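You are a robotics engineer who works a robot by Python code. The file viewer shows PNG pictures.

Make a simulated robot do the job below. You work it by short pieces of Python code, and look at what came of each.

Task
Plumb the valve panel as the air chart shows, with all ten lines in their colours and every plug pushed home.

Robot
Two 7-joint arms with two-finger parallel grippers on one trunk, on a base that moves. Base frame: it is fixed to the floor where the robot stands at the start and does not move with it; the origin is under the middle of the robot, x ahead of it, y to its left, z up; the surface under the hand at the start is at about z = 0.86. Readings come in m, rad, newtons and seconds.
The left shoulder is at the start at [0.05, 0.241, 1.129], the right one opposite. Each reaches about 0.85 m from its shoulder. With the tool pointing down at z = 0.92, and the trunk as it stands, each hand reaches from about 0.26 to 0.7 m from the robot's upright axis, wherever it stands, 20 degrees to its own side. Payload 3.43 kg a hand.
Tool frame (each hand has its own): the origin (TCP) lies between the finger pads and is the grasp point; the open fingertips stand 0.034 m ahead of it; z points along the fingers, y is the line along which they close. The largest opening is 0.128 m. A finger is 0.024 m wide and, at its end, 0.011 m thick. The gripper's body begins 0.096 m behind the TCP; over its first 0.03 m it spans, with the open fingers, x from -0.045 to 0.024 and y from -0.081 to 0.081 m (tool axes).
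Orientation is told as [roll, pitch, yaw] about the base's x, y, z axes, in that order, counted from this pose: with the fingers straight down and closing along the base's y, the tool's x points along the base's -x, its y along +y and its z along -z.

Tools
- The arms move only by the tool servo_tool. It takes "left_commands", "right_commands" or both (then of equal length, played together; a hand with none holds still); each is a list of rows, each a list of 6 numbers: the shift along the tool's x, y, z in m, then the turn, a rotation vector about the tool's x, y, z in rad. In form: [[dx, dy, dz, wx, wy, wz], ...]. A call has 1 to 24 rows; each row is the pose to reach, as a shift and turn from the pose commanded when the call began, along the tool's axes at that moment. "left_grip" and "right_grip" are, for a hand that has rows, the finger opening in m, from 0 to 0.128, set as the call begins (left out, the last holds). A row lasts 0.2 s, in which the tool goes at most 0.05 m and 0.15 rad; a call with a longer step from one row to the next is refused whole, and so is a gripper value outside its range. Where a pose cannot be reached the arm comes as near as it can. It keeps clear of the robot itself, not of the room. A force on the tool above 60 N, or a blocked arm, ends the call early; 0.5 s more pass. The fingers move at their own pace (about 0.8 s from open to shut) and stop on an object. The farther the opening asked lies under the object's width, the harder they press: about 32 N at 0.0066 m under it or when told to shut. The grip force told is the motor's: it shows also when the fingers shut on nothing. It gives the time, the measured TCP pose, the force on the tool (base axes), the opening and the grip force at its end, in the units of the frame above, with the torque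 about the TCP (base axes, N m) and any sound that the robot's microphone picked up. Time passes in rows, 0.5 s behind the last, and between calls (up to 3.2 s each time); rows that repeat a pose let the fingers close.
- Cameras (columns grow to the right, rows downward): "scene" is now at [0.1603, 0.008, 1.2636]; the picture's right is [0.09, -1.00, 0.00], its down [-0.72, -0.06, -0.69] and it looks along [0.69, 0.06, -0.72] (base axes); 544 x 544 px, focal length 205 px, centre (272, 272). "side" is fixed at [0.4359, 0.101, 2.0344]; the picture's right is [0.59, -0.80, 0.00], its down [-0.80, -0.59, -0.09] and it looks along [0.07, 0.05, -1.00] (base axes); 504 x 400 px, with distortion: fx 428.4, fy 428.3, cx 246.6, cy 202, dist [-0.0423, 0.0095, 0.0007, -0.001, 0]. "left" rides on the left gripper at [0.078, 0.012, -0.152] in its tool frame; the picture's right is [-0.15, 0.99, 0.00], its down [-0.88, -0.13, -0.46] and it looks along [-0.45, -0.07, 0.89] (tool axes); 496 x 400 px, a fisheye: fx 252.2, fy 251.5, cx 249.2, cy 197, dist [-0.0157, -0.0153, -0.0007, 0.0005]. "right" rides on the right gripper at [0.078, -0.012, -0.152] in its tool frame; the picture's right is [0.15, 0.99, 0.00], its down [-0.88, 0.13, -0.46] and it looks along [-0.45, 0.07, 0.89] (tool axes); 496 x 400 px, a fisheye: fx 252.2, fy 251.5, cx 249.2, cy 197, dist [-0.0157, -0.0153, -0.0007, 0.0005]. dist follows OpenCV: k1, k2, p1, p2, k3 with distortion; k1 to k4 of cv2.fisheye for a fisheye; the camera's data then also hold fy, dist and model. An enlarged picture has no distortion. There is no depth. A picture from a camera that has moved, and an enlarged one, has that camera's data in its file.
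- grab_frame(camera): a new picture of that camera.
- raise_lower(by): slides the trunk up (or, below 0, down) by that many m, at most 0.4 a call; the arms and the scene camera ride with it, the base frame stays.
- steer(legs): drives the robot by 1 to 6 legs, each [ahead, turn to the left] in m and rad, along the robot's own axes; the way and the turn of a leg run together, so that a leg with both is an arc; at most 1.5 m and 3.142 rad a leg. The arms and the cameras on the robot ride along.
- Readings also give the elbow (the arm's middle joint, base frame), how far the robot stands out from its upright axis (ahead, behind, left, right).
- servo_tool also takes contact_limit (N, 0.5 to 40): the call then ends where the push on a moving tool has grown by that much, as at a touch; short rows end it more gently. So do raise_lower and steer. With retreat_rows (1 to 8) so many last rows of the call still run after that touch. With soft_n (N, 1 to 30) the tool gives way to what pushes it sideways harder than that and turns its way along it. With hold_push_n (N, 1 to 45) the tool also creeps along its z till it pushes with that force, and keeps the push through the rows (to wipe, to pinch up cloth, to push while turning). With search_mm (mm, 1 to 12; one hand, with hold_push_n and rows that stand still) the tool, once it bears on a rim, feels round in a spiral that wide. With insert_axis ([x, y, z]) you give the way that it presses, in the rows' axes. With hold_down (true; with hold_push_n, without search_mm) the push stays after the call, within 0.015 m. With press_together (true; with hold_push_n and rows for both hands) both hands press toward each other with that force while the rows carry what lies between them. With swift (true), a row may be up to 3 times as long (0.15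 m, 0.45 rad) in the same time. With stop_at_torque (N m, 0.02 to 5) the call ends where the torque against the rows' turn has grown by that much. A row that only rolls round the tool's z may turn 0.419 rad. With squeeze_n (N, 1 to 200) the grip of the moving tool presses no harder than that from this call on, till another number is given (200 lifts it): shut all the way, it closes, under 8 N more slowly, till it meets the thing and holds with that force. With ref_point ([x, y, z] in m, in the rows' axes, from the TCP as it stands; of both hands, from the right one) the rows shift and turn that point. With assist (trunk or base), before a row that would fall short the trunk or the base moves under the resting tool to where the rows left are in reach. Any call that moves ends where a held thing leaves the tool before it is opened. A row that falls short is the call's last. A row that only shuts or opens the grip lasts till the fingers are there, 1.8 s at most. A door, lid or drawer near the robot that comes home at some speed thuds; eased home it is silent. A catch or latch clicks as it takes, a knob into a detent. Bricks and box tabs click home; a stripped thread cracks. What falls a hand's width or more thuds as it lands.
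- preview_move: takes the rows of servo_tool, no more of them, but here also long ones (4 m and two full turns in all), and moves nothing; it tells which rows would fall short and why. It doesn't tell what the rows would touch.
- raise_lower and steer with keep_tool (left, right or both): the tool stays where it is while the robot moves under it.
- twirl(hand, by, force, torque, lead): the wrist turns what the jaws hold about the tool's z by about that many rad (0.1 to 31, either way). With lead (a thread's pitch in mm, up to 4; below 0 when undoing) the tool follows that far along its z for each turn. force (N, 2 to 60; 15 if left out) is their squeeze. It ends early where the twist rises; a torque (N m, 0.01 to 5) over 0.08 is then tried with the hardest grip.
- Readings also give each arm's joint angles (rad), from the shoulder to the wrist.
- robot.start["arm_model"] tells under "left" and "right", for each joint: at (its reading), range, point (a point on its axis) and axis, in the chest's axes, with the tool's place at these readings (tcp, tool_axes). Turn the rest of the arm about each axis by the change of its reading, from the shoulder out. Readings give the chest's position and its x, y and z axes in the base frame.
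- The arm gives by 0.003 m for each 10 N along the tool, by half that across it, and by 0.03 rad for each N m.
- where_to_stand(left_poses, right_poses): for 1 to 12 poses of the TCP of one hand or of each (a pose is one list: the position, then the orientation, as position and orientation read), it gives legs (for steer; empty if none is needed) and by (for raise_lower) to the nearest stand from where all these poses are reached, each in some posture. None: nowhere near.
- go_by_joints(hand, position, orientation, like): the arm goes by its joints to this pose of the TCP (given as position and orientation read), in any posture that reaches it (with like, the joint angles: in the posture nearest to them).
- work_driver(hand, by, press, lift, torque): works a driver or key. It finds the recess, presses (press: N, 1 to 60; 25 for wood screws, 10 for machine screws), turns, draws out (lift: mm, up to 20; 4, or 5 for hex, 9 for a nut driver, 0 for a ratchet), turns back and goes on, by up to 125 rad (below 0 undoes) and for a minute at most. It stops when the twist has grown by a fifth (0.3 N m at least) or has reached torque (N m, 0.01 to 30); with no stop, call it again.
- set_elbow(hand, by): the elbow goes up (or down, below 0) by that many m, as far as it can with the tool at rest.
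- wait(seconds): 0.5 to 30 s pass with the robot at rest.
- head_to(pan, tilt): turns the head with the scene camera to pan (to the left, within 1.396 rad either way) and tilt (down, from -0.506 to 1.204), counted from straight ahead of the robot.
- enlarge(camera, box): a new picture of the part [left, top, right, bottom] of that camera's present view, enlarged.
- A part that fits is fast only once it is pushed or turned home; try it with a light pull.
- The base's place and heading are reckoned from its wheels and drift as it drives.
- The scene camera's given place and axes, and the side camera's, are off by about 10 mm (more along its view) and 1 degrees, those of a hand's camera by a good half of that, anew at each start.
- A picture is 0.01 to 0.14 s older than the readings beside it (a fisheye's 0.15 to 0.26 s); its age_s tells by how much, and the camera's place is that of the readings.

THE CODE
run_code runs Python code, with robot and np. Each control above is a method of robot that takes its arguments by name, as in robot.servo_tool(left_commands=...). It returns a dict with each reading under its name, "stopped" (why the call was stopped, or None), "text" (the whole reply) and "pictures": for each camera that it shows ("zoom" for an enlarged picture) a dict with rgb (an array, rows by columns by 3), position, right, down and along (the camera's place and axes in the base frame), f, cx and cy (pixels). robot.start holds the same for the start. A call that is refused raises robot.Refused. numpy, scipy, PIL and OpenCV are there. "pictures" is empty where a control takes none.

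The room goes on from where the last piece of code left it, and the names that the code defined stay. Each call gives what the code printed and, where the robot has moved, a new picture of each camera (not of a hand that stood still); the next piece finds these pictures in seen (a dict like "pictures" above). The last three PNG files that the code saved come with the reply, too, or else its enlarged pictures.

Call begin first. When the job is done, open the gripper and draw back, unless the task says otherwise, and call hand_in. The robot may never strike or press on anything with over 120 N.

Request:
begin()

```text
The code runs in /workdir/runs/start0.
time_s: 0.0
left_position: [0.2871, 0.1036, 1.1153]
left_orientation: [0.0, 0.001, -0.001]
left_wrist_force: [0.7, 0.8, -0.1]
left_ft_torque: [-0.05, 0.03, 0.05]
left_gripper_width: 0.128
left_grip_force: 0.0
left_joint angles: [1.888, 0.503, -1.091, 2.042, -0.993, 1.967, -1.412]
left_elbow: [0.3126, 0.3735, 1.2257]
right_position: [0.3286, -0.1766, 1.1139]
right_orientation: [0.0, 0.0, 0.0]
right_wrist_force: [0.5, -0.4, 0.3]
right_ft_torque: [-0.01, -0.02, 0.01]
right_gripper_width: 0.1279
right_grip_force: 0.0
right_joint angles: [1.902, 0.747, -1.161, 2.005, -1.038, 2.011, -1.71]
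right_elbow: [0.2713, -0.4389, 1.2155]
trunk travel left (down, up): [-0.3, 0.101]
robot x, y, heading: [-0.0005, -0.0019, 0.0]
stands out: [0.378, 0.28, 0.443, 0.506]
chest position: [0.0008, 0.0002, 1.129]
chest axes: [[1.0, 0.0, 0.0], [0.0, 1.0, 0.0], [0.0, 0.0, 1.0]]
head pan, tilt: [0.089, 0.81]
at 0 s; pictures: scene, right, left, side
```

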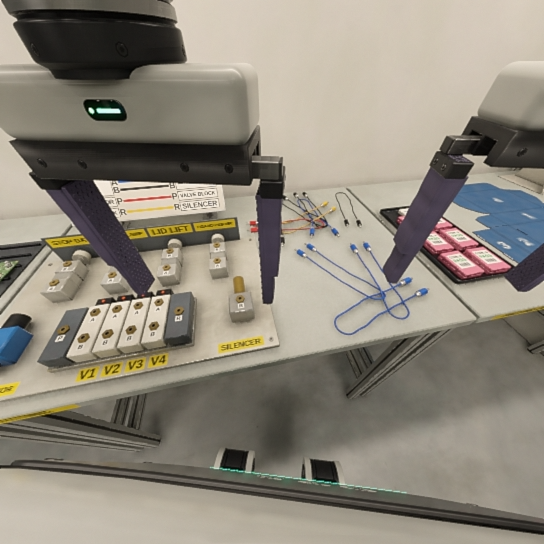

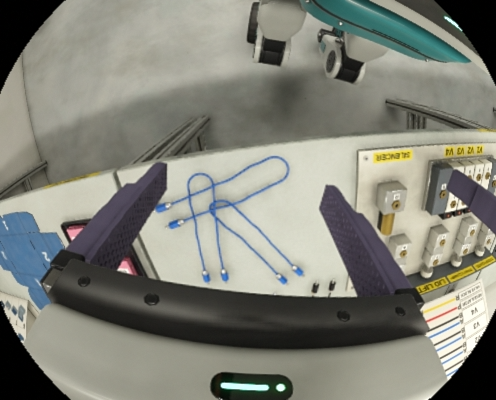

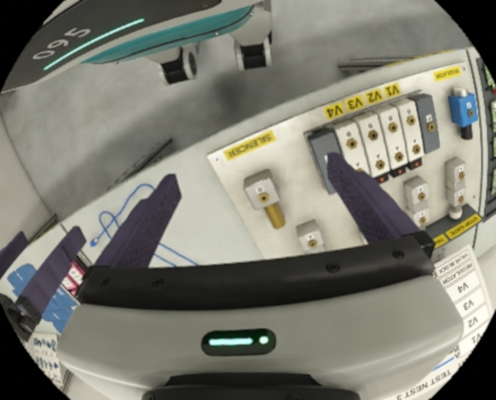

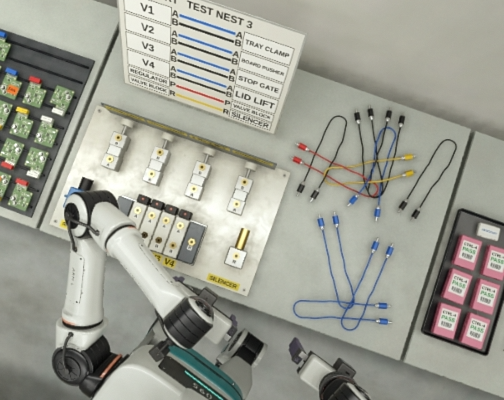

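```python
import time
print(robot.start.keys())
for k,v in robot.start['pictures'].items():
    print(k,{a:(b if a!='rgb' else b.shape) for a,b in v.items()})
print(robot.start['arm_model'])
from PIL import Image
def save(p,name):
    Image.fromarray(p['rgb'] if isinstance(p,dict) else p).save(name)
r=robot.enlarge(camera='side',box=[110,0,320,150]); save(r['pictures']['zoom'],'a.png'); print({a:(b if a!='rgb' else b.shape) for a,b in r['pictures']['zoom'].items()})
r=robot.enlarge(camera='side',box=[280,90,470,240]); save(r['pictures']['zoom'],'b.png')
r=robot.enlarge(camera='side',box=[270,190,440,340]); save(r['pictures']['zoom'],'c.png')
print(r['text'])
```

```text
dict_keys(['stopped', 'text', 'time_s', 'left_position', 'left_orientation', 'left_wrist_force', 'left_ft_torque', 'left_gripper_width', 'left_grip_force', 'left_joint angles', 'left_elbow', 'right_position', 'right_orientation', 'right_wrist_force', 'right_ft_torque', 'right_gripper_width', 'right_grip_force', 'right_joint angles', 'right_elbow', 'trunk travel left (down, up)', 'robot x, y, heading', 'stands out', 'chest position', 'chest axes', 'head pan, tilt', 'pictures', 'arm_model'])
scene {'position': array([0.1603, 0.008 , 1.2636]), 'right': array([ 0.0885, -0.9961,  0.    ]), 'down': array([-0.7209, -0.064 , -0.6901]), 'along': array([ 0.6874,  0.061 , -0.7237]), 'f': 205.0, 'cx': 272.0, 'cy': 272.0, 'age_s': 0.046, 'rgb': (544, 544, 3)}
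right {'position': array([ 0.2494, -0.1869,  1.267 ]), 'right': array([-1.460e-01,  9.893e-01,  3.000e-04]), 'down': array([0.8804, 0.1298, 0.456 ]), 'along': array([ 0.4511,  0.0669, -0.89  ]), 'f': 252.2, 'cx': 249.2, 'cy': 197.0, 'fy': 251.5, 'dist': array([-0.0157, -0.0153, -0.0007,  0.0005]), 'model': 'fisheye', 'age_s': 0.192, 'rgb': (400, 496, 3)}
left {'position': array([0.2092, 0.1139, 1.267 ]), 'right': array([ 0.1467,  0.9891, -0.001 ]), 'down': array([ 0.8801, -0.1301,  0.4566]), 'along': array([ 0.4515, -0.0679, -0.8897]), 'f': 252.2, 'cx': 249.2, 'cy': 197.0, 'fy': 251.5, 'dist': array([-0.0157, -0.0153, -0.0007,  0.0005]), 'model': 'fisheye', 'age_s': 0.231, 'rgb': (400, 496, 3)}
side {'position': array([0.4359, 0.101 , 2.0344]), 'right': array([ 0.5935, -0.8048,  0.    ]), 'down': array([-0.8015, -0.591 , -0.0914]), 'along': array([ 0.0736,  0.0542, -0.9958]), 'f': 428.4, 'cx': 246.6, 'cy': 202.0, 'fy': 428.3, 'dist': array([-0.0423,  0.0095,  0.0007, -0.001 ,  0.    ]), 'model': 'radial', 'age_s': 0.048, 'rgb': (400, 504, 3)}
{'left': {'at': [1.88862, 0.50318, -1.09013, 2.04186, -0.99274, 1.96664, -1.41267], 'range': [[-1.15192, 2.96706], [-0.40143, 2.56563], [-2.56563, 2.56563], [0.03491, 2.51327], [-2.86234, 2.86234], [-2.00713, 2.00713], [-3.00197, 3.00197]], 'point': [[0.05, 0.1767, 0.0], [0.05, 0.2411, 0.0], [0.1274, 0.286, 0.0255], [0.3132, 0.3751, 0.0963], [0.3165, 0.2892, 0.1435], [0.2871, 0.1033, 0.2223], [0.287, 0.1033, 0.1673]], 'axis': [[0.0, -1.0, 0.0], [-0.3126, 0.0, 0.9499], [-0.8321, -0.4822, -0.2738], [0.489, -0.4051, -0.7726], [0.1445, 0.911, -0.3862], [0.9876, -0.1567, -0.0001], [0.0002, 0.0007, 1.0]], 'slides': [False, False, False, False, False, False, False], 'tcp': [0.287, 0.1032, -0.0137], 'tool_axes': [[-1.0, -0.0008, 0.0002], [-0.0008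, 1.0, -0.0007], [-0.0002, -0.0007, -1.0]]}, 'right': {'at': [1.90189, 0.74718, -1.16134, 2.00486, -1.03777, 2.00992, -1.71025], 'range': [[-1.15192, 2.96706], [-0.40143, 2.56563], [-2.56563, 2.56563], [0.03491, 2.51327], [-2.86234, 2.86234], [-2.00713, 2.00713], [-3.00197, 3.00197]], 'point': [[0.05, -0.1768, 0.0], [0.05, -0.2412, 0.0], [0.1145, -0.3044, 0.0222], [0.2743, -0.4384, 0.0855], [0.3028, -0.359, 0.1355], [0.3284, -0.1761, 0.2222], [0.3284, -0.1761, 0.1672]], 'axis': [[0.0, -1.0, 0.0], [0.325, 0.0, -0.9457], [0.6937, -0.6796, 0.2384], [-0.554, -0.2921, 0.7796], [0.1257, 0.8963, 0.4252], [-0.9903, 0.1389, 0.0], [0.0, 0.0, -1.0]], 'slides': [False, False, False, False, False, False, False], 'tcp': [0.3284, -0.1761, -0.0138], 'tool_axes': [[-1.0, 0.0, 0.0], [0.0, 1.0, 0.0], [0.0, 0.0, -1.0]]}}
{'position': array([0.4359, 0.101 , 2.0344]), 'right': array([ 0.5935, -0.8048,  0.    ]), 'down': array([-0.8015, -0.591 , -0.0914]), 'along': array([ 0.0736,  0.0542, -0.9958]), 'f': 1015.5, 'cx': 327.6, 'cy': 493.4, 'age_s': 0.048, 'rgb': (396, 504, 3)}
2.60 times; it has an f, cx and cy of its own
at 0 s; pictures: a.png, b.png, c.png
```

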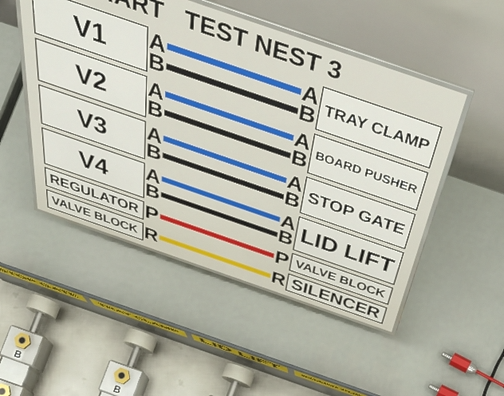

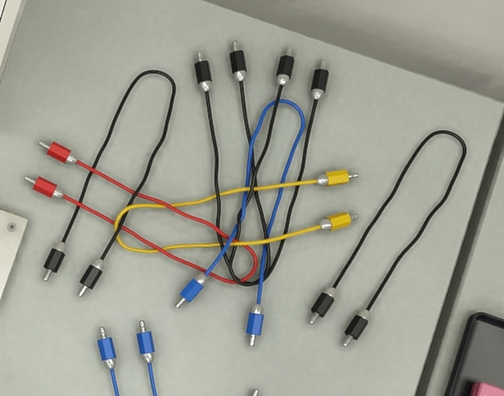

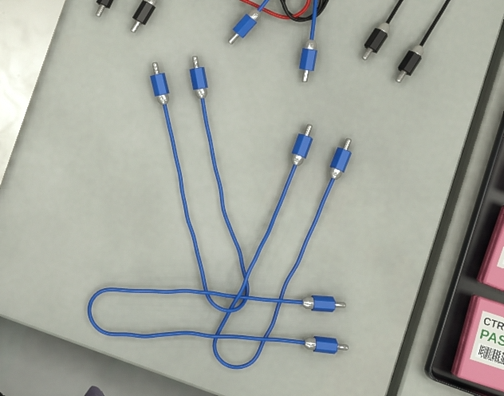

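```python
r=robot.enlarge(camera='side',box=[60,90,300,290]); save(r['pictures']['zoom'],'a.png')
r=robot.enlarge(camera='scene',box=[30,200,290,400]); save(r['pictures']['zoom'],'b.png')
r=robot.enlarge(camera='side',box=[90,95,200,195]); save(r['pictures']['zoom'],'c.png')
```

```text
at 0 s; pictures: a.png, b.png, c.png
```

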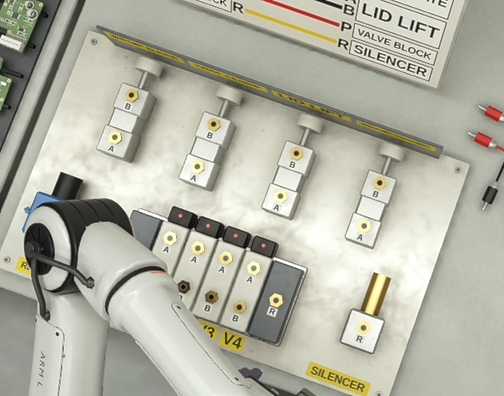

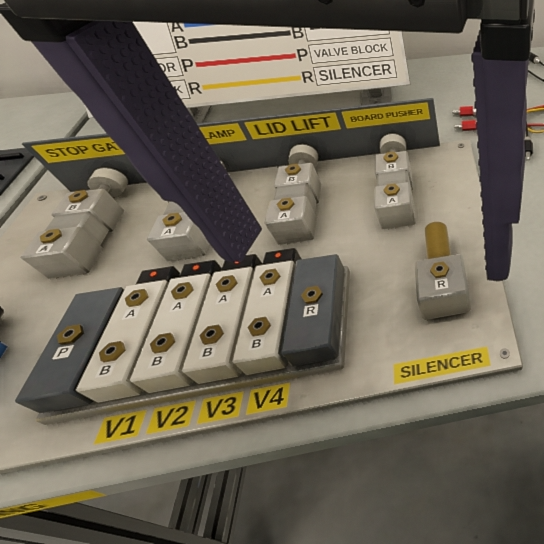

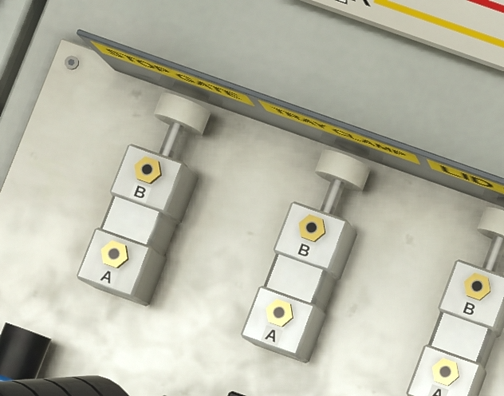

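```python
lib = r'''
import numpy as np, cv2, pickle, os
from scipy.spatial.transform import Rotation as Rot
from PIL import Image, ImageDraw
np.set_printoptions(precision=4, suppress=True, linewidth=160)
R0=np.diag([-1.,1,-1])
def rpy2R(o): return Rot.from_euler('xyz',o).as_matrix()@R0
def R2rpy(R): return Rot.from_matrix(R@R0).as_euler('xyz')
def rv(v): return Rot.from_rotvec(np.asarray(v,float)).as_matrix()
def logR(R): return Rot.from_matrix(R).as_rotvec()
def unit(v):
    v=np.asarray(v,float); return v/np.linalg.norm(v)
def camR(c):
    M=np.stack([c['right'],c['down'],c['along']],1)
    u,s,vt=np.linalg.svd(M); return u@vt
def pix2cam(c,uv):
    uv=np.asarray(uv,float).reshape(-1,1,2)
    K=np.array([[c['f'],0,c['cx']],[0,c.get('fy',c['f']),c['cy']],[0,0,1.]])
    m=c.get('model')
    if m=='fisheye': n=cv2.fisheye.undistortPoints(uv,K,np.asarray(c['dist'],float))
    elif m=='radial': n=cv2.undistortPoints(uv,K,np.asarray(c['dist'],float))
    else: n=(uv-[c['cx'],c['cy']])/[K[0,0],K[1,1]]
    n=n.reshape(-1,2); d=np.c_[n,np.ones(len(n))]
    return d/np.linalg.norm(d,axis=1,keepdims=True)
def rays(c,uv): return pix2cam(c,uv)@camR(c).T
def onplane(c,uv,z):
    d=rays(c,uv); p=np.asarray(c['position'])
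    return p+d*((z-p[2])/d[:,2])[:,None]
def proj(c,P):
    P=np.asarray(P,float).reshape(-1,3)
    q=(P-c['position'])@camR(c)
    K=np.array([[c['f'],0,c['cx']],[0,c.get('fy',c['f']),c['cy']],[0,0,1.]])
    m=c.get('model')
    if m=='fisheye': return cv2.fisheye.projectPoints(q.reshape(-1,1,3),np.zeros(3),np.zeros(3),K,np.asarray(c['dist'],float))[0].reshape(-1,2)
    if m=='radial': return cv2.projectPoints(q.reshape(-1,1,3),np.zeros(3),np.zeros(3),K,np.asarray(c['dist'],float))[0].reshape(-1,2)
    return q[:,:2]/q[:,2:]*[K[0,0],K[1,1]]+[c['cx'],c['cy']]
def save(p,name):
    Image.fromarray(p['rgb'] if isinstance(p,dict) else p).save(name)
def meta(c): return {a:(b if a!='rgb' else b.shape) for a,b in c.items()}
'''
open('lib0.py','w').write(lib); exec(lib)
S=robot.start['pictures']['side']
print('table edge',onplane(S,[[0,217],[400,360],[470,130],[103,50]],0.86))
print('panel corners',onplane(S,[[101,103],[291,172],[247,296],[50,233]],0.865))
z=robot.enlarge(camera='side',box=[60,90,300,290])['pictures']['zoom']; print(meta(z))
for n,uv in dict(SGB=(131,95),SGA=(115,136),TCB=(213,124),TCA=(198,166),LLB=(296,153),LLA=(280,196),BPB=(379,183),BPA=(364,226),V1A=(169,238),V2A=(197,248),V3A=(225,258),V4A=(253,268),V2B=(184,287),V3B=(212,297),V4B=(240,307),R=(276,300),SIL=(363,327)).items():
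    print(n,onplane(z,uv,0.90))
print('plugs',onplane(S,[[321,222],[335,219],[375,246],[389,250],[382,306],[383,321],[303,147],[296,160],[409,157],[410,173],[353,200],[378,213],[403,205],[415,213],[301,188],[315,194],[357,116],[370,112],[389,115],[402,120]],0.865))
```

```text
table edge [[ 0.083   0.6912  0.86  ]
 [ 0.4243 -0.4209  0.86  ]
 [ 1.064  -0.2232  0.86  ]
 [ 0.6312  0.7574  0.86  ]]
panel corners [[0.5046 0.6614 0.865 ]
 [0.6621 0.1154 0.865 ]
 [0.3185 0.013  0.865 ]
 [0.1336 0.5481 0.865 ]]
{'position': array([0.4359, 0.101 , 2.0344]), 'right': array([ 0.5935, -0.8048,  0.    ]), 'down': array([-0.8015, -0.591 , -0.0914]), 'along': array([ 0.0736,  0.0542, -0.9958]), 'f': 839.0, 'cx': 383.8, 'cy': 221.7, 'age_s': 0.048, 'rgb': (396, 504, 3)}
SGB [[0.4541 0.5469 0.9   ]]
SGA [[0.396  0.5293 0.9   ]]
TCB [[0.489  0.4313 0.9   ]]
TCA [[0.4306 0.4124 0.9   ]]
LLB [[0.5244 0.3155 0.9   ]]
LLA [[0.4641 0.2974 0.9   ]]
BPB [[0.5585 0.1995 0.9   ]]
BPA [[0.4991 0.1809 0.9   ]]
V1A [[0.3291 0.3839 0.9   ]]
V2A [[0.3408 0.3451 0.9   ]]
V3A [[0.3526 0.3064 0.9   ]]
V4A [[0.3643 0.2677 0.9   ]]
V2B [[0.2887 0.3271 0.9   ]]
V3B [[0.3005 0.2885 0.9   ]]
V4B [[0.3122 0.2501 0.9   ]]
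R [[0.3484 0.2167 0.9   ]]
SIL [[0.3889 0.101  0.9   ]]
plugs [[ 0.5989 -0.0316  0.865 ]
 [ 0.6284 -0.0578  0.865 ]
 [ 0.6333 -0.1889  0.865 ]
 [ 0.6472 -0.2262  0.865 ]
 [ 0.5125 -0.2969  0.865 ]
 [ 0.4815 -0.3221  0.865 ]
 [ 0.7389  0.1296  0.865 ]
 [ 0.6976  0.1239  0.865 ]
 [ 0.8927 -0.1251  0.865 ]
 [ 0.8571 -0.1527  0.865 ]
 [ 0.7006 -0.0676  0.865 ]
 [ 0.7122 -0.1439  0.865 ]
 [ 0.7717 -0.1873  0.865 ]
 [ 0.7733 -0.2268  0.865 ]
 [ 0.6423  0.0671  0.865 ]
 [ 0.6518  0.0264  0.865 ]
 [ 0.9016  0.0591  0.865 ]
 [ 0.9331  0.0362  0.865 ]
 [ 0.9583 -0.012   0.865 ]
 [ 0.9685 -0.0497  0.865 ]]
at 0 s; pictures: 008_zoom.png
```

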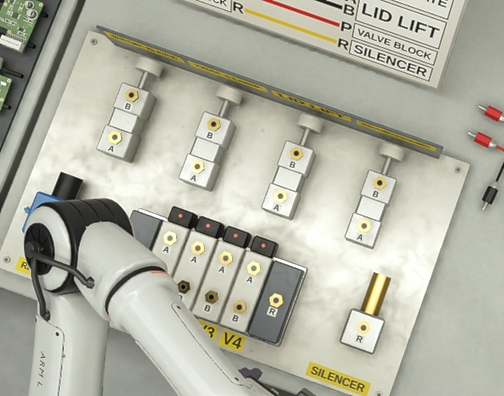

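```python
lib = r'''
ST=dict(robot.start) if 'ST' not in globals() else ST
def upd(r):
    for k,v in r.items():
        if k!='pictures': ST[k]=v
    return r
def pose(h): return np.array(ST[h+'_position'],float), rpy2R(ST[h+'_orientation'])
def brief(r=None):
    r=r or ST
    s='t=%.1f stop=%s'%(r['time_s'],r['stopped'])
    for h in ('left','right'):
        if h+'_position' in r:
            s+='\n %s p=%s o=%s F=%s w=%.4f g=%.1f q=%s'%(h[0],np.array(r[h+'_position']),np.round(r[h+'_orientation'],3),r[h+'_wrist_force'],r[h+'_gripper_width'],r[h+'_grip_force'],np.round(r[h+'_joint angles'],2))
    print(s)
def extra(r):
    keys=('time_s','left_','right_','trunk travel','robot x','stands out','chest ','head pan','at ')
    L=[l for l in r['text'].split('\n') if l.strip() and not l.startswith(keys)]
    if L: print('  >>',' | '.join(L))
def path(p0,Ra,p1,Rb,step=0.04,astep=0.12,nmin=1):
    w=logR(Ra.T@Rb)
    n=int(max(nmin,np.ceil(np.linalg.norm(p1-p0)/step),np.ceil(np.linalg.norm(w)/astep)))
    return [(p0+(p1-p0)*k/n, Ra@rv(w*k/n)) for k in range(1,n+1)]
def rows_of(h,poses):
    p0,Ra=pose(h)
    return [[float(x) for x in np.r_[Ra.T@(p-p0),logR(Ra.T@R)]] for p,R in poses]
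def play(L=None,Rr=None,lg=None,rg=None,**kw):
    n=max(len(L or []),len(Rr or []))
    if L: L=L+[L[-1]]*(n-len(L))
    if Rr: Rr=Rr+[Rr[-1]]*(n-len(Rr))
    i=0; r=None
    while i<n:
        a={}
        if L: a['left_commands']=rows_of('left',L[i:i+24])
        if Rr: a['right_commands']=rows_of('right',Rr[i:i+24])
        if lg is not None and L: a['left_grip']=float(lg)
        if rg is not None and Rr: a['right_grip']=float(rg)
        r=upd(robot.servo_tool(**a,**kw)); extra(r)
        if r['stopped']: print('STOPPED',r['stopped']); break
        i+=24
        if i<n:
            bad=False
            for h,P in (('left',L),('right',Rr)):
                if P and np.linalg.norm(pose(h)[0]-P[i-1][0])>0.008: bad=True
            if bad: print('fell short'); break
    return r
def move(h,p=None,R=None,grip=None,step=0.04,astep=0.12,hold=0,**kw):
    p0,Ra=pose(h)
    p=p0 if p is None else np.asarray(p,float); R=Ra if R is None else R
    P=path(p0,Ra,p,R,step,astep); P+= [P[-1]]*hold
    r=play(P,None,lg=grip,**kw) if h=='left' else play(None,P,rg=grip,**kw)
    p1,R1=pose(h); e=np.linalg.norm(p1-p); ea=np.linalg.norm(logR(R1.T@R))
    if e>0.004 or ea>0.03: print('  off by %.4f m %.3f rad'%(e,ea))
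    return r
def grip(h,w,n=1,**kw):
    return upd(robot.servo_tool(**{h+'_commands':[[0,0,0,0,0,0]]*n,h+'_grip':float(w)},**kw))
def tag(c,cam):
    c=dict(c); c['cam']=cam
    if cam in('left','right'): c['tp'],c['tR']=pose(cam)
    c['base']=list(ST['robot x, y, heading'])
    return c
def grab(cam):
    r=robot.grab_frame(camera=cam); return tag(r['pictures'][cam],cam)
def zoom(cam,box):
    r=robot.enlarge(camera=cam,box=[int(round(b)) for b in box]); return tag(r['pictures']['zoom'],cam)
# kinematics
AM=robot.start['arm_model']
def fk(h,q,full=False):
    m=AM[h]; R=np.eye(3); t=np.zeros(3); ax=[];pt=[]
    for i in range(7):
        a=unit(m['axis'][i]); c=np.array(m['point'][i])
        ax.append(R@a); pt.append(R@c+t)
        Ri=rv(a*(q[i]-m['at'][i])); t=t+R@(c-Ri@c); R=R@Ri
    p=R@np.array(m['tcp'])+t; Rt=R@np.array(m['tool_axes']).T
    return (p,Rt,np.array(ax),np.array(pt)) if full else (p,Rt)
def chest(): return np.array(ST['chest position']),np.array(ST['chest axes']).T
'''
open('lib1.py','w').write(lib); exec(lib)
print(fk('right',ST['right_joint angles']))
r=move('right',[0.50,-0.19,1.0],rpy2R([0,0,0]))
brief(); print(r['text'])
```

```text
(array([ 0.3284, -0.1763, -0.0137]), array([[-1.    , -0.    ,  0.0004],
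       [-0.    ,  1.    , -0.001 ],
       [-0.0004, -0.001 , -1.    ]]))
  >> right joints allow a turn about the tool's z of: [5.585, -0.698]
t=1.7 stop=None
 l p=[0.287  0.1036 1.1153] o=[ 0.     0.001 -0.001] F=[0.0, -0.1, -0.6] w=0.1280 g=0.0 q=[ 1.89  0.5  -1.09  2.04 -0.99  1.97 -1.41]
 r p=[ 0.5007 -0.1886  1.0008] o=[-0.002  0.003  0.002] F=[1.0, -0.2, 0.4] w=0.1279 g=0.1 q=[ 1.83  0.64 -1.61  1.53 -1.36  1.7  -2.24]
time_s: 1.7
left_position: [0.287, 0.1036, 1.1153]
left_orientation: [0.0, 0.001, -0.001]
left_wrist_force: [0.0, -0.1, -0.6]
left_ft_torque: [0.02, -0.03, 0.01]
left_gripper_width: 0.128
left_grip_force: 0.0
left_joint angles: [1.888, 0.503, -1.091, 2.042, -0.993, 1.967, -1.412]
left_elbow: [0.3126, 0.3735, 1.2257]
right_position: [0.5007, -0.1886, 1.0008]
right_orientation: [-0.002, 0.003, 0.002]
right_wrist_force: [1.0, -0.2, 0.4]
right_ft_torque: [-0.02, 0.0, -0.01]
right_gripper_width: 0.1279
right_grip_force: 0.1
right_joint angles: [1.831, 0.642, -1.609, 1.534, -1.363, 1.698, -2.241]
right_elbow: [0.3043, -0.4152, 1.195]
right joints allow a turn about the tool's z of: [5.585, -0.698]
trunk travel left (down, up): [-0.3, 0.101]
robot x, y, heading: [-0.0005, -0.0019, 0.0]
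stands out: [0.549, 0.28, 0.443, 0.474]
chest position: [0.0007, 0.0002, 1.1293]
chest axes: [[1.0, 0.0, 0.0001], [0.0, 1.0, 0.0], [-0.0001, 0.0, 1.0]]
head pan, tilt: [0.089, 0.81]
at 2 s; pictures: scene, right, side
```

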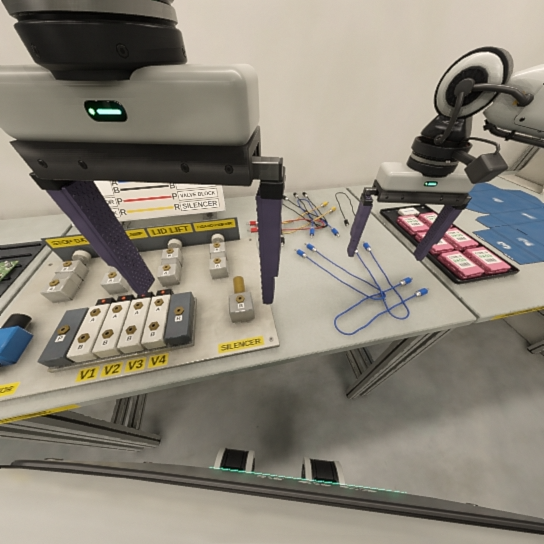

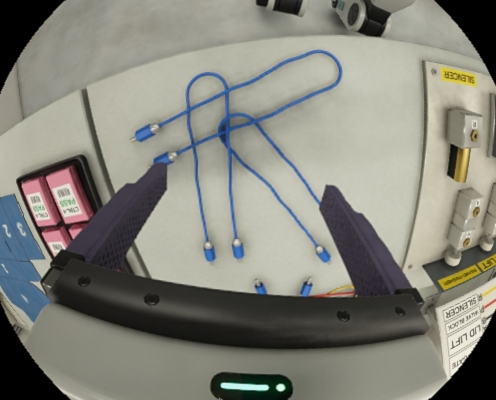

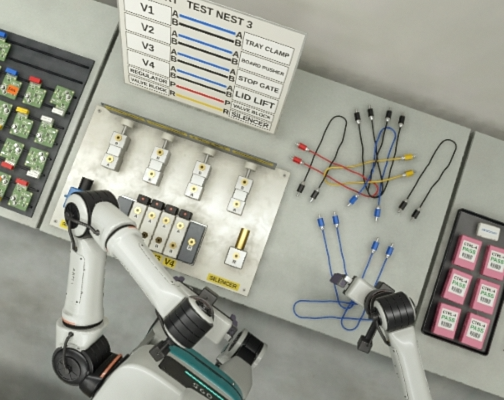

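```python
r=move('right',[0.62,-0.205,0.94],rpy2R([0,0,0]))
brief()
c=grab('right'); 
print(proj(c,[[0.6333,-0.1889,0.865],[0.6472,-0.2262,0.865]]))
uv=proj(c,[0.64,-0.207,0.865])[0]
z1=zoom('right',[uv[0]-60,uv[1]-50,uv[0]+60,uv[1]+50]); save(z1,'a.png')
z2=zoom('scene',[200,130,330,320]); save(z2,'b.png')
z3=zoom('side',[355,225,420,275]); save(z3,'c.png')
```

```text
>> right joints allow a turn about the tool's z of: [5.585, -0.349]
t=3.0 stop=None
 l p=[0.2869 0.1036 1.1154] o=[ 0.     0.001 -0.001] F=[0.4, 0.6, -0.5] w=0.1280 g=0.1 q=[ 1.89  0.5  -1.09  2.04 -0.99  1.97 -1.41]
 r p=[ 0.619  -0.2067  0.9413] o=[0.    0.005 0.   ] F=[0.2, 0.6, -0.2] w=0.1279 g=0.1 q=[ 1.68  0.35 -1.65  0.84 -1.46  1.62 -2.66]
[[264.0689 178.4847]
 [224.9009 186.1481]]
at 3 s; pictures: scene, right, side, a.png, b.png, c.png
```

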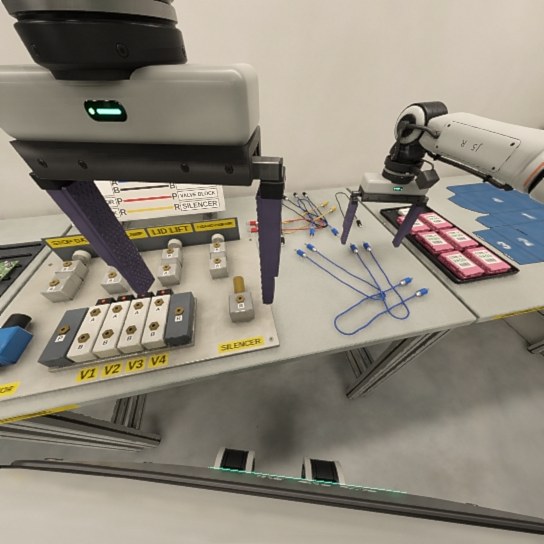

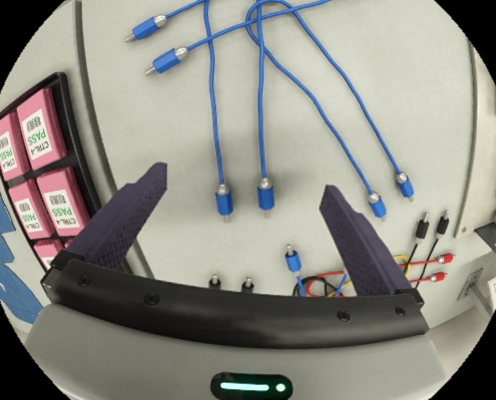

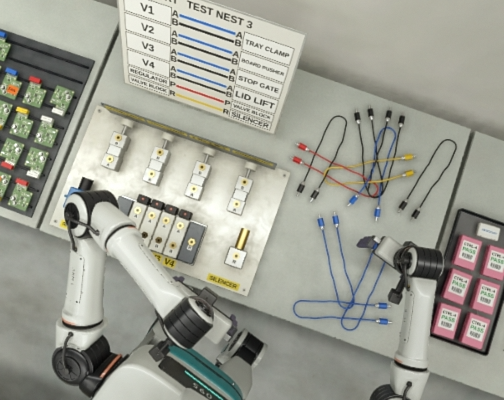

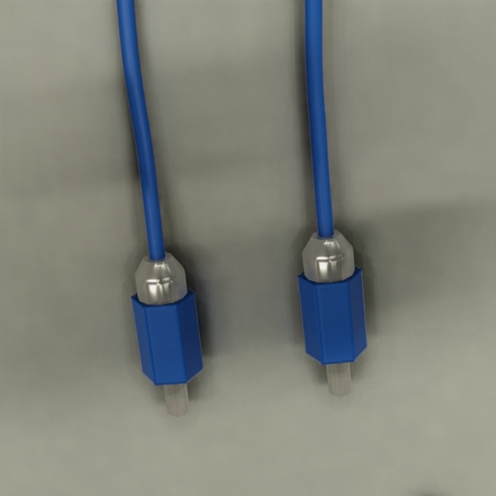

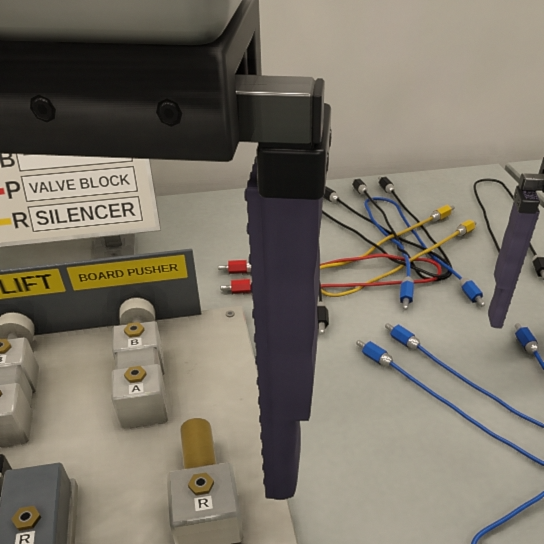

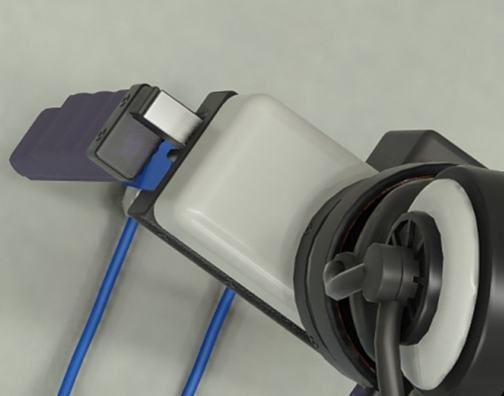

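```python
print(meta(z1))
r=move('right',[0.45,-0.2,1.05],rpy2R([0,0,0]))
r=move('left',[0.40,0.33,1.02],rpy2R([0,-0.2,0.3]))
brief()
c=grab('left'); 
uv=proj(c,[0.3408,0.3451,0.9])[0]; print(uv)
t=time.time()
z1=zoom('left',[uv[0]-40,uv[1]-40,uv[0]+40,uv[1]+40]); save(z1,'a.png'); print(time.time()-t); print(meta(z1))
z2=zoom('left',[120,20,400,290]); save(z2,'b.png')
z3=zoom('side',[20,140,140,260]); save(z3,'c.png')
```

```text
{'position': array([ 0.5411, -0.2176,  1.0941]), 'right': array([-0.1469,  0.9891,  0.0009]), 'down': array([0.8827, 0.1306, 0.4514]), 'along': array([ 0.4464,  0.0671, -0.8924]), 'f': 996.2, 'cx': 265.8, 'cy': 311.5, 'age_s': 0.172, 'rgb': (496, 496, 3), 'cam': 'right', 'tp': array([ 0.619 , -0.2067,  0.9413]), 'tR': array([[-1.   ,  0.   , -0.005],
       [ 0.   ,  1.   ,  0.   ],
       [ 0.005,  0.   , -1.   ]]), 'base': [-0.0005, -0.0019, 0.0]}
  >> right joints allow a turn about the tool's z of: [5.411, -0.873]
  >> left joints allow a turn about the tool's z of: [0.873, -4.887]
t=6.7 stop=None
 l p=[0.4005 0.3299 1.0203] o=[-0.001 -0.199  0.298] F=[-0.7, 0.4, -0.5] w=0.1280 g=0.2 q=[ 1.88  1.25 -1.48  2.1  -1.48  1.77 -1.99]
 r p=[ 0.4497 -0.1995  1.0484] o=[-0.002 -0.01  -0.002] F=[-0.3, -0.6, -0.3] w=0.1279 g=0.1 q=[ 1.92  0.74 -1.54  1.72 -1.28  1.79 -2.13]
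[270.598   79.2257]
1.4562022686004639
{'position': array([0.2943, 0.309 , 1.153 ]), 'right': array([-0.153 ,  0.9878,  0.0287]), 'down': array([0.7763, 0.1022, 0.622 ]), 'along': array([ 0.6115,  0.1173, -0.7825]), 'f': 1142.3, 'cx': 127.7, 'cy': 863.3, 'age_s': 0.255, 'rgb': (496, 496, 3), 'cam': 'left', 'tp': array([0.4005, 0.3299, 1.0203]), 'tR': array([[-0.9371, -0.2934,  0.1893],
       [-0.2878,  0.956 ,  0.0571],
       [-0.1977, -0.001 , -0.9803]]), 'base': [-0.0005, -0.0019, 0.0]}
at 7 s; pictures: scene, right, left, side, a.png, b.png, c.png
```

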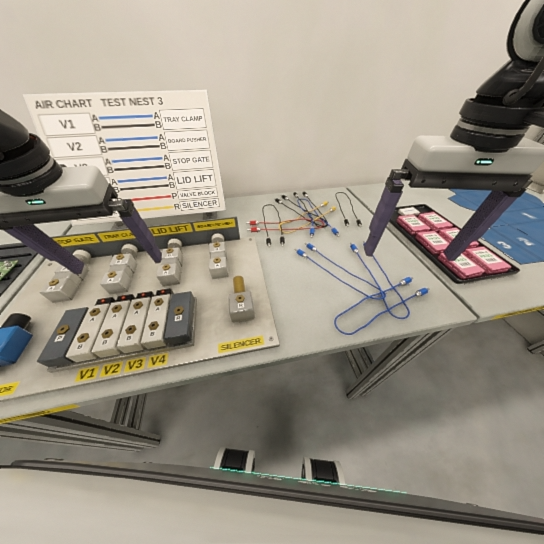

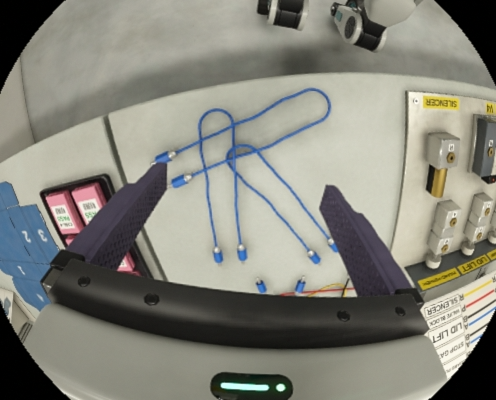

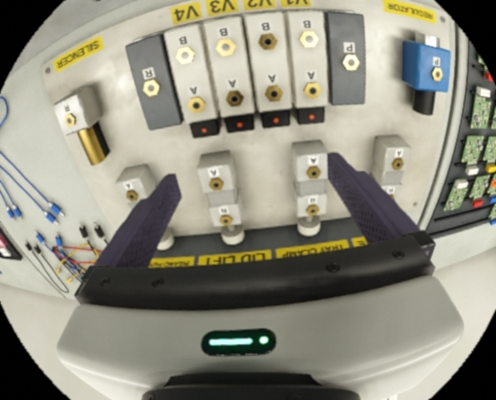

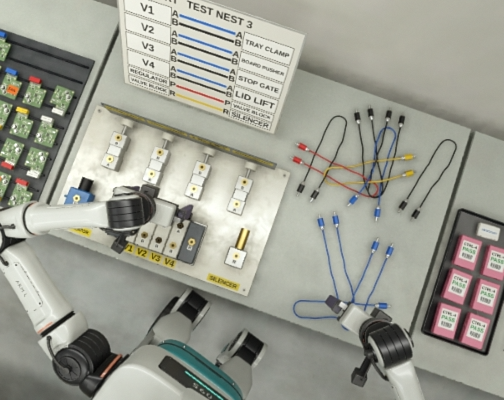

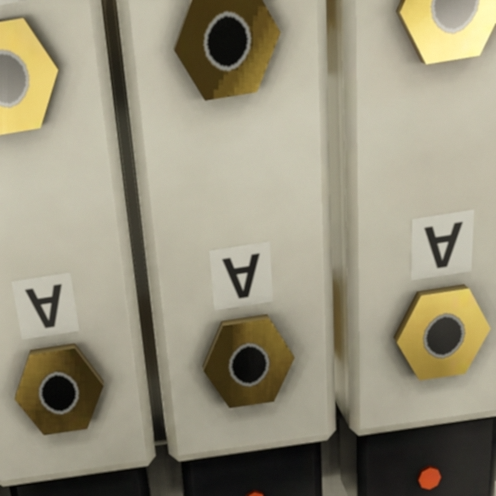

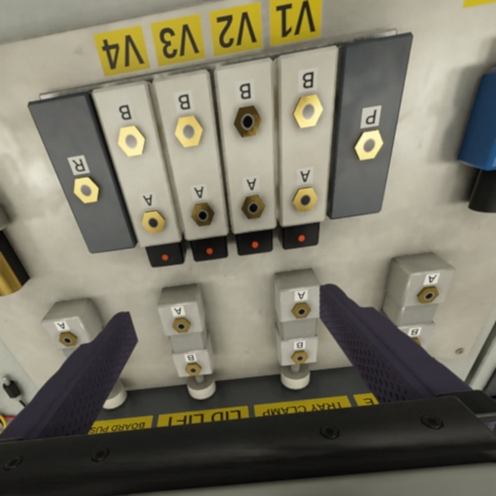

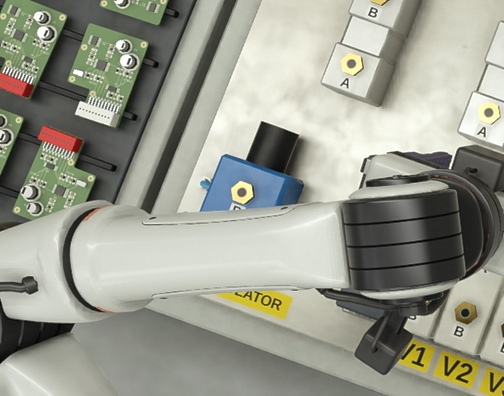

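```python
lib = r'''
def ik(h,p,R,q0,iters=60,margin=0.03,pref=None):
    """p,R in chest frame"""
    q=np.array(q0,float); rg=np.array(AM[h]['range']); lo=rg[:,0]+margin; hi=rg[:,1]-margin
    for it in range(iters):
        pc,Rc,ax,pt=fk(h,q,True)
        e=np.r_[p-pc,0.3*logR(R@Rc.T)]
        if np.linalg.norm(e)<2e-4: break
        J=np.r_[np.cross(ax,pc-pt).T,0.3*ax.T]
        free=np.ones(7,bool)
        for k in range(3):
            Jf=J*free
            dq=Jf.T@np.linalg.solve(Jf@Jf.T+1e-4*np.eye(6),e)
            bad=((q>=hi)&(dq>0))|((q<=lo)&(dq<0))
            if not bad.any(): break
            free&=~bad
        s=np.abs(dq).max()
        if s>0.3: dq*=0.3/s
        q=np.clip(q+dq,lo,hi)
    pc,Rc=fk(h,q); return q,np.linalg.norm(p-pc),np.linalg.norm(logR(R@Rc.T))
def tochest(p,R):
    c,A=chest(); return A.T@(np.asarray(p)-c),A.T@R
def ikb(h,p,R,q0=None):
    return ik(h,*tochest(p,R),ST[h+'_joint angles'] if q0 is None else q0)
def preview(h,poses):
    r=robot.preview_move(**{h+'_commands':rows_of(h,poses)}); return r['text']
ALONG={'left':unit([-0.45,-0.07,0.89]),'right':unit([-0.45,0.07,0.89])}
'''
open('lib2.py','w').write(lib); exec(lib)
Lk=np.array([0.39,0.33,0.89])
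views=[]
q=None
for o,d in [([0,-0.2,0.3],0.14),([0,0.3,0.3],0.13),([0.45,0,0.3],0.14),([-0.45,0,0.0],0.14),([0,0,-0.7],0.13),([0,0,-1.5],0.14),([0,0.3,-2.3],0.14),([0,0,-2.9],0.14),([0,-0.3,-1.2],0.15),([0,-0.5,0.2],0.16),([0,0,0.9],0.2)]:
    R=rpy2R(o); p=Lk-R@ALONG['left']*d
    q,e,ea=ikb('left',p,R,q); print(o,p,q.round(2),round(e,4),round(ea,3))
    views.append((p,R))
print(preview('left',views))
```

```text
[0, -0.2, 0.3] [0.3044 0.3138 0.9996] [ 1.91  1.43 -1.44  2.47 -1.37  1.78 -1.8 ] 0.0 0.0
[0, 0.3, 0.3] [0.3666 0.3323 1.0179] [ 1.84  1.14 -1.54  1.78 -1.13  1.98 -2.09] 0.0 0.0
[0.45, 0, 0.3] [0.3432 0.268  1.0065] [ 2.05  0.78 -1.8   2.08 -1.24  1.96 -1.6 ] 0.0 0.0
[-0.45, 0, 0.0] [0.327 0.393 0.998] [ 2.02  1.66 -1.71  1.92 -1.06  1.72 -2.77] 0.0 0.0
[0, 0, -0.7] [0.3511 0.3747 1.0057] [ 1.41  1.32 -0.97  2.12 -1.39  1.98 -2.97] 0.0193 0.059
[0, 0, -1.5] [0.3953 0.3936 1.0146] [ 1.7   1.06 -1.26  2.39 -1.38  1.98 -2.97] 0.147 0.413
[0, 0.3, -2.3] [0.4129 0.3409 1.0277] [ 1.94  0.41 -1.74  2.48 -1.47  1.98 -2.97] 0.1861 0.596
[0, 0, -2.9] [0.4535 0.3356 1.0146] [ 1.83  0.1  -1.58  2.48 -1.34  1.98 -2.97] 0.2993 0.909
[0, -0.3, -1.2] [0.3621 0.4307 0.9976] [ 0.96  1.25 -0.36  2.35 -1.36  1.98 -2.97] 0.1355 0.382
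[0, -0.5, 0.2] [0.2589 0.3149 0.9805] [ 1.21  1.63 -0.71  2.48 -1.42  1.67 -2.08] 0.0687 0.178
[0, 0, 0.9] [0.3231 0.2682 1.068 ] [ 1.88  1.11 -1.26  2.15 -1.11  1.97 -1.08] 0.0001 0.0
left hand would fall short: row 5, 6, 7, 8, 9, 10, 11 (row 5: joint 7 at its end (1 is at the shoulder); short by 0.01 m and 0.262 rad; another posture of the arm reaches the last pose; with assist the robot looks for a place from which the rows are in reach)
at 7 s; pictures: scene, side
```

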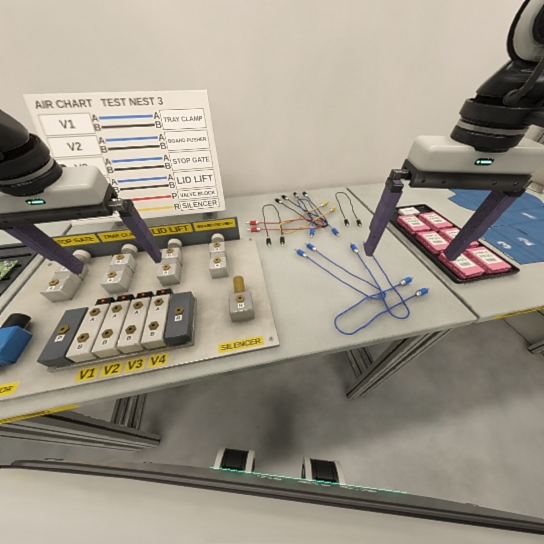

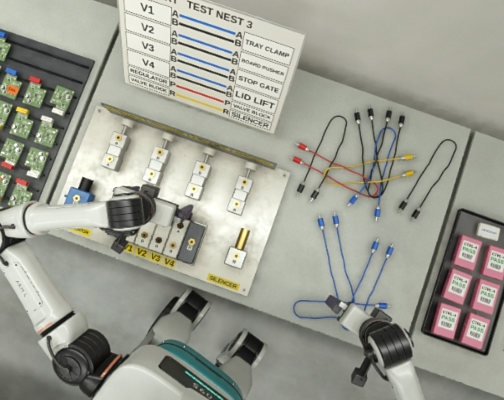

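```python
views=[]
for o,d in [([0,-0.2,0.3],0.16),([0,0.2,0.3],0.14),([0.4,0,0.3],0.15),([-0.4,0,0.1],0.15),([0,0,0.9],0.2),([0,0,1.6],0.14),([0,0.2,2.4],0.14),([0,0.1,3.1],0.14),([0,-0.3,1.5],0.16)]:
    R=rpy2R(o); p=Lk-R@ALONG['left']*d
    views.append((p,R))
print(preview('left',views))
def capture(h):
    c=grab(h); z=zoom(h,[130,30,370,270]); return c,z
CAL={'left':[],'right':[]}
for p,R in views:
    r=move('left',p,R,hold=2)
    if r['stopped']: break
    upd(robot.wait(seconds=0.5))
    CAL['left'].append(capture('left'))
    print(pose('left')[0]-p, logR(R.T@pose('left')[1]))
def sheet(ims,cols,name,s=1.0):
    ims=[cv2.resize(i,None,fx=s,fy=s,interpolation=cv2.INTER_AREA) if s!=1 else i for i in ims]
    H=max(i.shape[0] for i in ims); W=max(i.shape[1] for i in ims); rows=(len(ims)+cols-1)//cols
    o=np.zeros((H*rows,W*cols,3),np.uint8)
    for k,i in enumerate(ims): o[k//cols*H:k//cols*H+i.shape[0],k%cols*W:k%cols*W+i.shape[1]]=i
    save(o,name)
sheet([z['rgb'] for c,z in CAL['left']],3,'a.png'); brief()
```

```text
every row is in reach
  >> left joints allow a turn about the tool's z of: [1.222, -4.712]
[ 0.0003  0.0008 -0.0007] [0.0014 0.001  0.002 ]
  >> left joints allow a turn about the tool's z of: [0.873, -5.061]
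[-0.0009 -0.0011  0.0018] [ 0.001  -0.003  -0.0049]
  >> left joints allow a turn about the tool's z of: [1.396, -4.887]
[-0.0002 -0.0005 -0.0015] [-0.002  -0.0024 -0.0021]
  >> left joints allow a turn about the tool's z of: [0.349, -5.585]
[ 0.0002  0.001  -0.0004] [-0.001  -0.0024  0.0021]
  >> left joints allow a turn about the tool's z of: [1.92, -4.363]
[ 0.0005 -0.0005 -0.0003] [0.002 0.    0.001]
  >> left joints allow a turn about the tool's z of: [2.443, -3.665]
[-0.0008 -0.0007  0.0002] [-0.008 -0.001  0.002]
  >> left joints allow a turn about the tool's z of: [2.967, -2.967]
[-0.0003  0.0016  0.    ] [0.0026 0.     0.002 ]
  >> left joints allow a turn about the tool's z of: [3.665, -2.269]
[ 0.0007 -0.0009  0.001 ] [-0.0055  0.     -0.005 ]
  >> left joints allow a turn about the tool's z of: [2.618, -3.665]
[0.0005 0.0003 0.0002] [-0.0017 -0.004   0.001 ]
t=28.0 stop=None
 l p=[0.3715 0.2205 1.005 ] o=[ 0.002 -0.304  1.499] F=[0.8, 0.1, 0.5] w=0.1280 g=0.0 q=[ 2.1   0.72 -1.82  2.08 -1.28  1.77 -0.36]
 r p=[ 0.4485 -0.2006  1.0477] o=[-0.002 -0.01  -0.002] F=[0.5, 0.1, -0.1] w=0.1279 g=0.0 q=[ 1.94  0.74 -1.56  1.72 -1.27  1.78 -2.13]
at 28 s; pictures: scene, left, side, a.png
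```

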